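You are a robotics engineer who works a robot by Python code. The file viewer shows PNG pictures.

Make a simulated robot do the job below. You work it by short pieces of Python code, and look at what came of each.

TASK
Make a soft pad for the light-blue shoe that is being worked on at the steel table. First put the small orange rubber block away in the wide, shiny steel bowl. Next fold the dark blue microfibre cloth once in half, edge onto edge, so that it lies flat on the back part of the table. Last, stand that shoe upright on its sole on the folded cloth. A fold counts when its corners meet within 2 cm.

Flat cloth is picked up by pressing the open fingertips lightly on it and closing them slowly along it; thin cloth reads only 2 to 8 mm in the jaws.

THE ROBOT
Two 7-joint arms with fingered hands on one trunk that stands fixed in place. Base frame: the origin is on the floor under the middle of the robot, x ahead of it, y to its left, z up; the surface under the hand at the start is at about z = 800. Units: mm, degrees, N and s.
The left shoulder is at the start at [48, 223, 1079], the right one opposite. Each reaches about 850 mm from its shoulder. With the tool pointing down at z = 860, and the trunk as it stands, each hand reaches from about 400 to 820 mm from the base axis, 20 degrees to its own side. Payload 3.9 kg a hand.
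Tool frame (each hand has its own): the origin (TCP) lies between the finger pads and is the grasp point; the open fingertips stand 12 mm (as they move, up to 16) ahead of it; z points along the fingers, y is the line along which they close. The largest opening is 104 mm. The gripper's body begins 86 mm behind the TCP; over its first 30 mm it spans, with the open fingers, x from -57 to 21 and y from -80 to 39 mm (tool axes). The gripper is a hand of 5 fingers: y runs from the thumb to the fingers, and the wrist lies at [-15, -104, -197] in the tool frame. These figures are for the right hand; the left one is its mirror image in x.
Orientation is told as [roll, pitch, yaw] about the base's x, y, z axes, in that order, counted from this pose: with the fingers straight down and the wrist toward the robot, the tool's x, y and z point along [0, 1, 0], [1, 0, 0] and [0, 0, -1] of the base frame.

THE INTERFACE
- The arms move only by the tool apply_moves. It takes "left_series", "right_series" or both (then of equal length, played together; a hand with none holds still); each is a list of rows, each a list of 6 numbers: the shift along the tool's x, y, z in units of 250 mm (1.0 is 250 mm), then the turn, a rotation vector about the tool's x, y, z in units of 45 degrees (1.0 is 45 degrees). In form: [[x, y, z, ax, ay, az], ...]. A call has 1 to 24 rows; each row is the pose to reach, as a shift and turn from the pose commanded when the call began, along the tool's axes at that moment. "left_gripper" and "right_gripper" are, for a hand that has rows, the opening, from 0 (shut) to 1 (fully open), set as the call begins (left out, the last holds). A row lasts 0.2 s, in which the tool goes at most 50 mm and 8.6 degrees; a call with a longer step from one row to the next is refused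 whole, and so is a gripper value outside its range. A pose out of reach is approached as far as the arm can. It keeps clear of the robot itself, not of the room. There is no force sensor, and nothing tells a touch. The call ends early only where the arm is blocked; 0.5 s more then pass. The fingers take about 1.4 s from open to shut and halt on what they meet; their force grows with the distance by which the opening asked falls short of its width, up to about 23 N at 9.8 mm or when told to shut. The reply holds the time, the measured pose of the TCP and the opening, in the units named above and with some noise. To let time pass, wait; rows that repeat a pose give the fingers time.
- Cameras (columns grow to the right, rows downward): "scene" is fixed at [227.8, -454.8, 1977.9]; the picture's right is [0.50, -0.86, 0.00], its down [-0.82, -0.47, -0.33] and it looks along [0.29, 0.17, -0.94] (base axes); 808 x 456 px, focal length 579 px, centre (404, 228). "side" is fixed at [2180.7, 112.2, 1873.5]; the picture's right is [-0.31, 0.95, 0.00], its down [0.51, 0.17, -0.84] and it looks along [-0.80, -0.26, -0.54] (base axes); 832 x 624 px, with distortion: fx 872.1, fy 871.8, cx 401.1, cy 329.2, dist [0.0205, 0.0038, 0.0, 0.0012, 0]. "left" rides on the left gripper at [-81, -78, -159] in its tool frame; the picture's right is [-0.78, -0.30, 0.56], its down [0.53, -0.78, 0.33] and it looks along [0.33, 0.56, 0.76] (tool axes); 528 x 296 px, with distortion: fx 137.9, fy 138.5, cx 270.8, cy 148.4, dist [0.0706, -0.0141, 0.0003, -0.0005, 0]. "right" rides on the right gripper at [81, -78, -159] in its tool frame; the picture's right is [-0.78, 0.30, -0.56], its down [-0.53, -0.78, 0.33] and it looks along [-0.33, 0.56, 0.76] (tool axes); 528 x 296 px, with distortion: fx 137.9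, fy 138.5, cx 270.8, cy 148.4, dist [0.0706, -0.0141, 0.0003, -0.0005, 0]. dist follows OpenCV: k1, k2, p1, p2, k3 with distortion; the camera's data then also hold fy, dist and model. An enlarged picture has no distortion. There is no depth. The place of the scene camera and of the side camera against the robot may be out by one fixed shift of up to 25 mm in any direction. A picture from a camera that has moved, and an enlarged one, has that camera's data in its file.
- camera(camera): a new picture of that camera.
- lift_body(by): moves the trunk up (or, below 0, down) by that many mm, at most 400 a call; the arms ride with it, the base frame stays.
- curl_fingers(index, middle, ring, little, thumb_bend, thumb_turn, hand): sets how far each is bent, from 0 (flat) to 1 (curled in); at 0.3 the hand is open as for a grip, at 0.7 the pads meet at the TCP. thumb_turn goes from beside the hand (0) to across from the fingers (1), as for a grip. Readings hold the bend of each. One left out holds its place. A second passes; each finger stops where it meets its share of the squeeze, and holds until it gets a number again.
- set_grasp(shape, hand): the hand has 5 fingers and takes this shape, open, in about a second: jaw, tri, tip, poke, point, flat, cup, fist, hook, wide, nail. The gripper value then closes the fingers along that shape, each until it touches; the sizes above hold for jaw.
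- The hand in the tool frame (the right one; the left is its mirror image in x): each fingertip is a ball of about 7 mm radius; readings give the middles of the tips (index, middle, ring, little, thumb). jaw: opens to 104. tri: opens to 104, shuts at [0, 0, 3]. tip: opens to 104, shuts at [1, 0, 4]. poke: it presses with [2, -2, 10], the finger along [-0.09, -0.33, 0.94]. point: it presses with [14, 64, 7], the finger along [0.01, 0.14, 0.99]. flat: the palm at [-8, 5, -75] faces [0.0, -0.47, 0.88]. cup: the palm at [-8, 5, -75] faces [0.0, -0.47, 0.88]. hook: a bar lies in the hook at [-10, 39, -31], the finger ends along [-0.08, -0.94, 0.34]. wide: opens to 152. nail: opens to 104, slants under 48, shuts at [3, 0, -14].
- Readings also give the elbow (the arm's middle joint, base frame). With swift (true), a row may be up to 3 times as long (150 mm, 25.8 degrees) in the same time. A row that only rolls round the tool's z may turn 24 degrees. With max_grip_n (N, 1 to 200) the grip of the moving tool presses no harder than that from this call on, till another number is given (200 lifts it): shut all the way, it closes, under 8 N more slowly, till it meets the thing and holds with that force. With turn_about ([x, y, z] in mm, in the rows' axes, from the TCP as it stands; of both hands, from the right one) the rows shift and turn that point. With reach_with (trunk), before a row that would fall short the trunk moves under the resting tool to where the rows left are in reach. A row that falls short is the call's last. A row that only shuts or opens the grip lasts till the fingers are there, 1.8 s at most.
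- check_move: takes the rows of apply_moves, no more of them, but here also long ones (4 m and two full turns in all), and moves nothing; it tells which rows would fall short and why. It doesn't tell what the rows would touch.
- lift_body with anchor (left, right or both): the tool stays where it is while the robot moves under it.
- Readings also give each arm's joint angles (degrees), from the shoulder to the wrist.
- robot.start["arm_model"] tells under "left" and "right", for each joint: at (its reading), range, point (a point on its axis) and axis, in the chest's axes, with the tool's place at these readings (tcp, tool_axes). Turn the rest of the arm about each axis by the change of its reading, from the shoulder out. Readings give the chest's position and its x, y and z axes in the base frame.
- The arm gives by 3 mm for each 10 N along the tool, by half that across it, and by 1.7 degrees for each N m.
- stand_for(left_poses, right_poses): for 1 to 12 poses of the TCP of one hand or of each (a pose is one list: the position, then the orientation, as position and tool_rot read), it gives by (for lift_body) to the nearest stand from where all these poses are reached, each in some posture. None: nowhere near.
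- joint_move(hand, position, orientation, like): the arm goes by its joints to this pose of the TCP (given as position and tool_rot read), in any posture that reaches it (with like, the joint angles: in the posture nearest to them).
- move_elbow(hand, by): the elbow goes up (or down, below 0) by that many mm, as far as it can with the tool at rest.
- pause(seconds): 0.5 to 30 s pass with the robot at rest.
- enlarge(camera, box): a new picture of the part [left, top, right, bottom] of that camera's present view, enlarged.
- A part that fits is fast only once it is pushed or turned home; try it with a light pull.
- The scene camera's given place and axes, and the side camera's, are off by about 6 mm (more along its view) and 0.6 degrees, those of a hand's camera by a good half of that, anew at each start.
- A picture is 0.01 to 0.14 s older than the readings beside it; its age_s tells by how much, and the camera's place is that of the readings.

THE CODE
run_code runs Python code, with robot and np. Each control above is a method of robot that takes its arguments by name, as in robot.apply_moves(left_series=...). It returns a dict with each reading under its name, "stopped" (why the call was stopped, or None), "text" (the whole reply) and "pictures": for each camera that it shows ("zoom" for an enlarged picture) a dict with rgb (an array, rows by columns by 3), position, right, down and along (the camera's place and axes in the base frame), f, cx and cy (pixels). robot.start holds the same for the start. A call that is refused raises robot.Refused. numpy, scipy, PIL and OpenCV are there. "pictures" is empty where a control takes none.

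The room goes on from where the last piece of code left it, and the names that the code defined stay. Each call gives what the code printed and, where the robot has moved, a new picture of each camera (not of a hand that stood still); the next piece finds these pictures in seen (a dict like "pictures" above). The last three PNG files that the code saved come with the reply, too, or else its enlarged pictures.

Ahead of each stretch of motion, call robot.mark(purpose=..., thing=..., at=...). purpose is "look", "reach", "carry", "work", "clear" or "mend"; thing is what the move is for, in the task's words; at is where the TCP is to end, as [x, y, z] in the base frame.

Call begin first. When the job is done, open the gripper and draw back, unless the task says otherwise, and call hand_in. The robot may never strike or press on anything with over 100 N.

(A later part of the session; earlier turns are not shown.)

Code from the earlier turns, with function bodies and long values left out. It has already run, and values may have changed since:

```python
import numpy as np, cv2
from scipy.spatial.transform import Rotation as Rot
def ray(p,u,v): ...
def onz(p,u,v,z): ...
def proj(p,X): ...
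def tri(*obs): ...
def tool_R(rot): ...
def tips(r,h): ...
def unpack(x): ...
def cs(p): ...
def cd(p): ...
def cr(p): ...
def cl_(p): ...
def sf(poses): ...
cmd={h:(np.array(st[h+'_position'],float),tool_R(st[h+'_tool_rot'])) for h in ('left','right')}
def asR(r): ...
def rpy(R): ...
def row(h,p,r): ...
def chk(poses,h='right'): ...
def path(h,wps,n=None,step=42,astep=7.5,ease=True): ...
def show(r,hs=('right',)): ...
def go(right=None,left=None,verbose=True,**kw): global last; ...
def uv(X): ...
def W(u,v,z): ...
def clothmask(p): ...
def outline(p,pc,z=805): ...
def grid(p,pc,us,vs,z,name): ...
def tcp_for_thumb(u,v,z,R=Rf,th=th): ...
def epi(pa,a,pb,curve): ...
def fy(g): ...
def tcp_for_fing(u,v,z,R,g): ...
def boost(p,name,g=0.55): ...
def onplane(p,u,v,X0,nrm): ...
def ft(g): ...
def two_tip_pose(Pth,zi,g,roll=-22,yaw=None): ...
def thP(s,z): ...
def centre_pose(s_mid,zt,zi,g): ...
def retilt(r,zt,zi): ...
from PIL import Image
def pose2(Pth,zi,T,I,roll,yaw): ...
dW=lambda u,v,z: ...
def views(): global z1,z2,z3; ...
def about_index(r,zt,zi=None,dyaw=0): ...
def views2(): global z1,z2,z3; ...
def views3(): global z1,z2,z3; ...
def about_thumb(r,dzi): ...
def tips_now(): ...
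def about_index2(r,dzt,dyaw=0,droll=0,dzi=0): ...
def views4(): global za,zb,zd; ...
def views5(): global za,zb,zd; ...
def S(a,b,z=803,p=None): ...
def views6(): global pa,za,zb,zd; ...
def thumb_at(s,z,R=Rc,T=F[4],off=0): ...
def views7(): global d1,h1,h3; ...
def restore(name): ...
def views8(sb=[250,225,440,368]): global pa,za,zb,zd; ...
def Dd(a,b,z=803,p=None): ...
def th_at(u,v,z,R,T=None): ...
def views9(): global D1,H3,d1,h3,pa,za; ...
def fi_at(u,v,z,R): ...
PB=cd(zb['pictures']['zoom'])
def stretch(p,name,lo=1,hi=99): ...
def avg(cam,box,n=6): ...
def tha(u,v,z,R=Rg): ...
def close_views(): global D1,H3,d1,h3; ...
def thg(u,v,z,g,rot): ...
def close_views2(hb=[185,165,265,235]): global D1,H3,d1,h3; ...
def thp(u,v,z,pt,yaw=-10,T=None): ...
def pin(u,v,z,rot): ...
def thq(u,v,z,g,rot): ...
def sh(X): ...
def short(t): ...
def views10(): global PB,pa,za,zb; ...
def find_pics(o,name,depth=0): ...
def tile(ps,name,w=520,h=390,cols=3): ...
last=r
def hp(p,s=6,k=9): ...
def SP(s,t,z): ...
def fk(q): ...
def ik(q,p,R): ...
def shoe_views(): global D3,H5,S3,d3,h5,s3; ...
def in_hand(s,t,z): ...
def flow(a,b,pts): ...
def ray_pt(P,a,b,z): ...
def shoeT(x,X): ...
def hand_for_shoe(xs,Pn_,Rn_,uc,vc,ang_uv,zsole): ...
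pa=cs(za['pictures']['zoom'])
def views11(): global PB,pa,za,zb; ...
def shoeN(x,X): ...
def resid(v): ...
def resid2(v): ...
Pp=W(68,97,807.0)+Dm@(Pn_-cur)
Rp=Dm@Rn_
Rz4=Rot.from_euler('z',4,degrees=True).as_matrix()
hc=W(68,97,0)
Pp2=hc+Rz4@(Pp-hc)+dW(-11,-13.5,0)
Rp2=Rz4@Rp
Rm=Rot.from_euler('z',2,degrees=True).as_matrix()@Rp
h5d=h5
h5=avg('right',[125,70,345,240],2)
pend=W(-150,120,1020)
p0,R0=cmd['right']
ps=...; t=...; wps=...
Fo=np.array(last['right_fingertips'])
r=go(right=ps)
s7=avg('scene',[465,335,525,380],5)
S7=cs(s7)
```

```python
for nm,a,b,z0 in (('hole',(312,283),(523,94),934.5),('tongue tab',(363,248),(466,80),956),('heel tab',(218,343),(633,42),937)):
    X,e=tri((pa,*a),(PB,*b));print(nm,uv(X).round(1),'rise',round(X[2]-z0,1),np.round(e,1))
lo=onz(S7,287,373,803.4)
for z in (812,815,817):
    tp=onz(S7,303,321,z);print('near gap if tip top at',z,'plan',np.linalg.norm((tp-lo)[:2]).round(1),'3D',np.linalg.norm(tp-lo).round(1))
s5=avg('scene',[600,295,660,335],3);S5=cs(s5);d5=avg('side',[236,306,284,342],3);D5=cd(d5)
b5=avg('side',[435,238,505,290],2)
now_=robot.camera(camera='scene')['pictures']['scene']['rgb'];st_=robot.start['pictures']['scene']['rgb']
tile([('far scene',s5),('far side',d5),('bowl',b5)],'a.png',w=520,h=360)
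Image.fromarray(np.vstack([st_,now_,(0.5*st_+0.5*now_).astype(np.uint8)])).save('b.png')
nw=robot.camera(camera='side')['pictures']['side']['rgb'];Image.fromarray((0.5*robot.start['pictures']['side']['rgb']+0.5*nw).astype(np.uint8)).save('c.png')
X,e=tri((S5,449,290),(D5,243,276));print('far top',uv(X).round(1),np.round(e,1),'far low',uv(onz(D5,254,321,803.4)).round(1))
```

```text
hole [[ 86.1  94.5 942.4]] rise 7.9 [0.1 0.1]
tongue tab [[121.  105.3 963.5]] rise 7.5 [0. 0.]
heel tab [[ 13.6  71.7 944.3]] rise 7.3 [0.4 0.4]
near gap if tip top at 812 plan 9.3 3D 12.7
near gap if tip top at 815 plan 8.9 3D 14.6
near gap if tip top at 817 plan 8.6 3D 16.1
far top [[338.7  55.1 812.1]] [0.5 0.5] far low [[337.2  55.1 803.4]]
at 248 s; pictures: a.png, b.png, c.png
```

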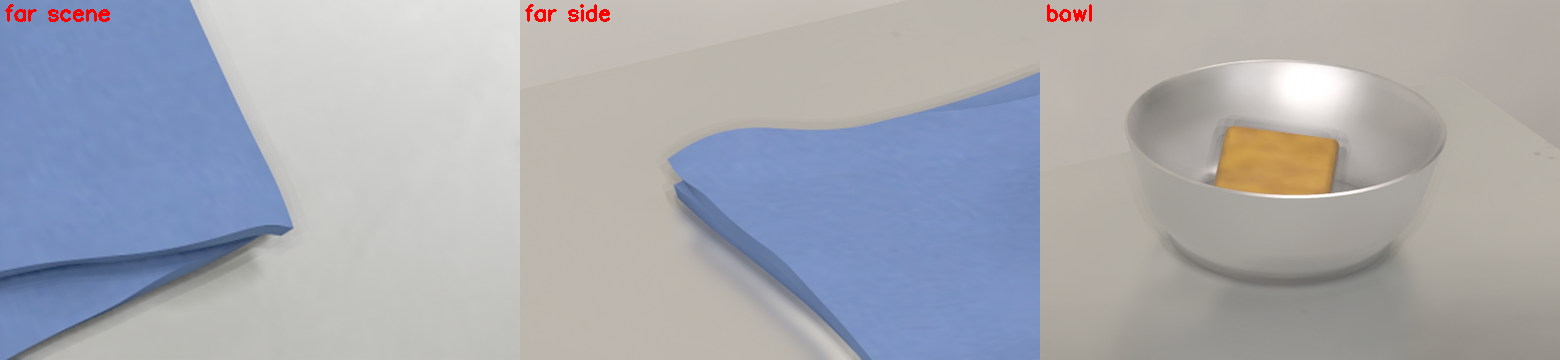

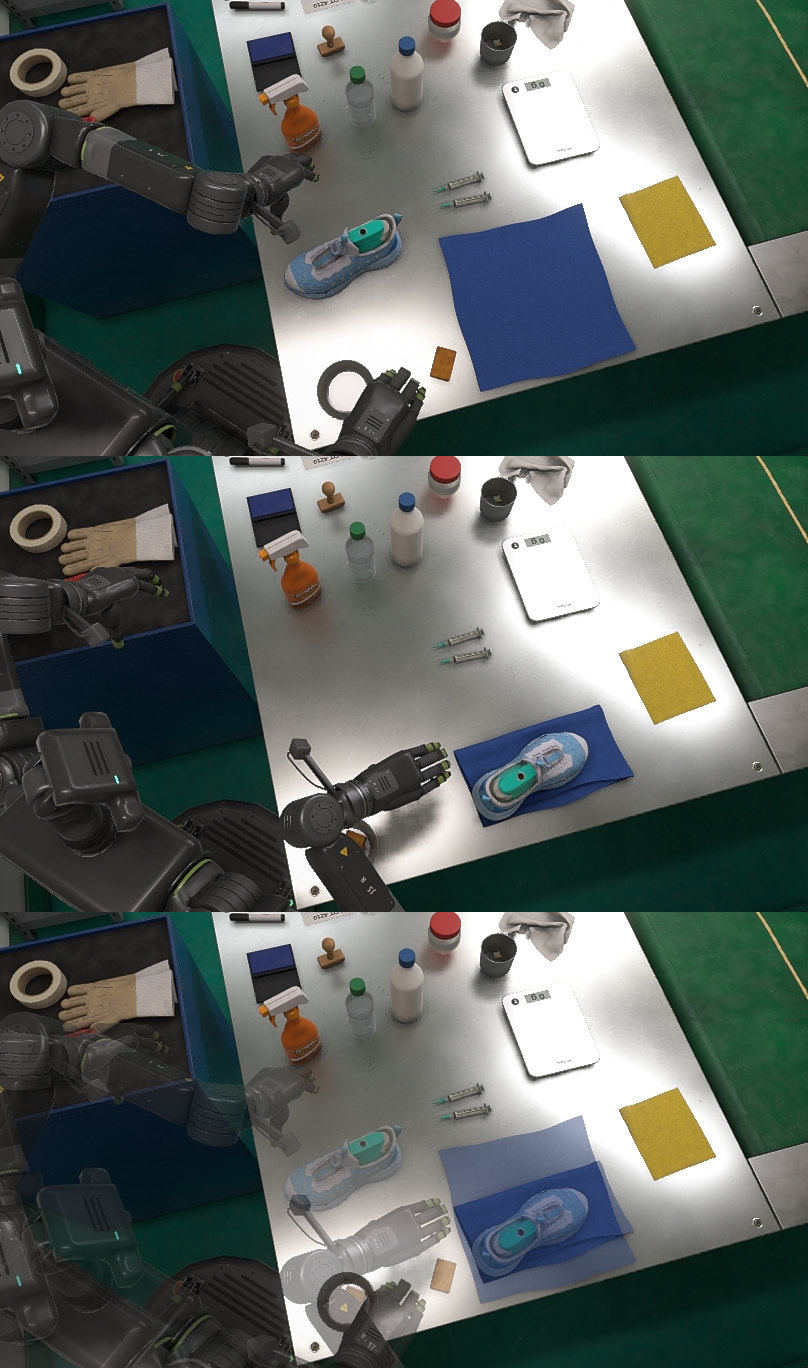

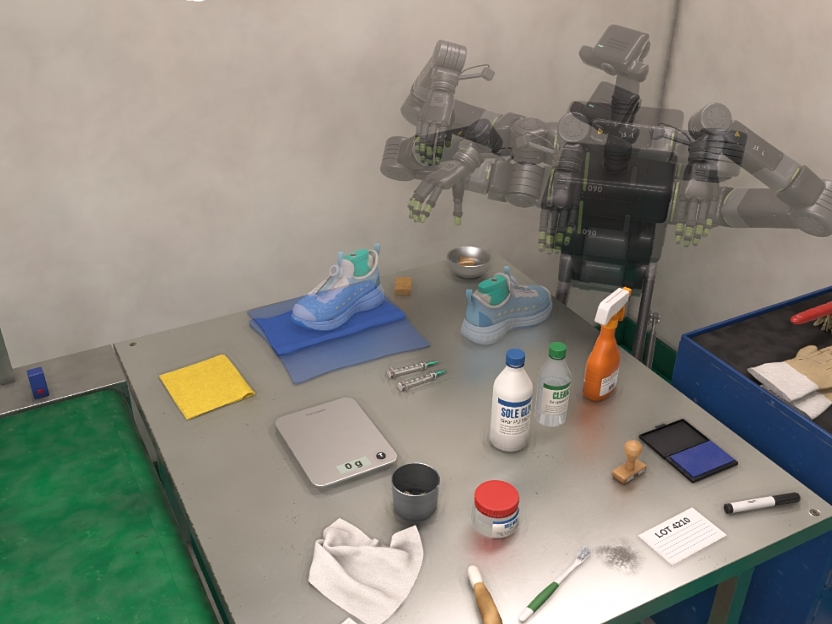

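Request:
hand_in()

```text
Handed in.
```

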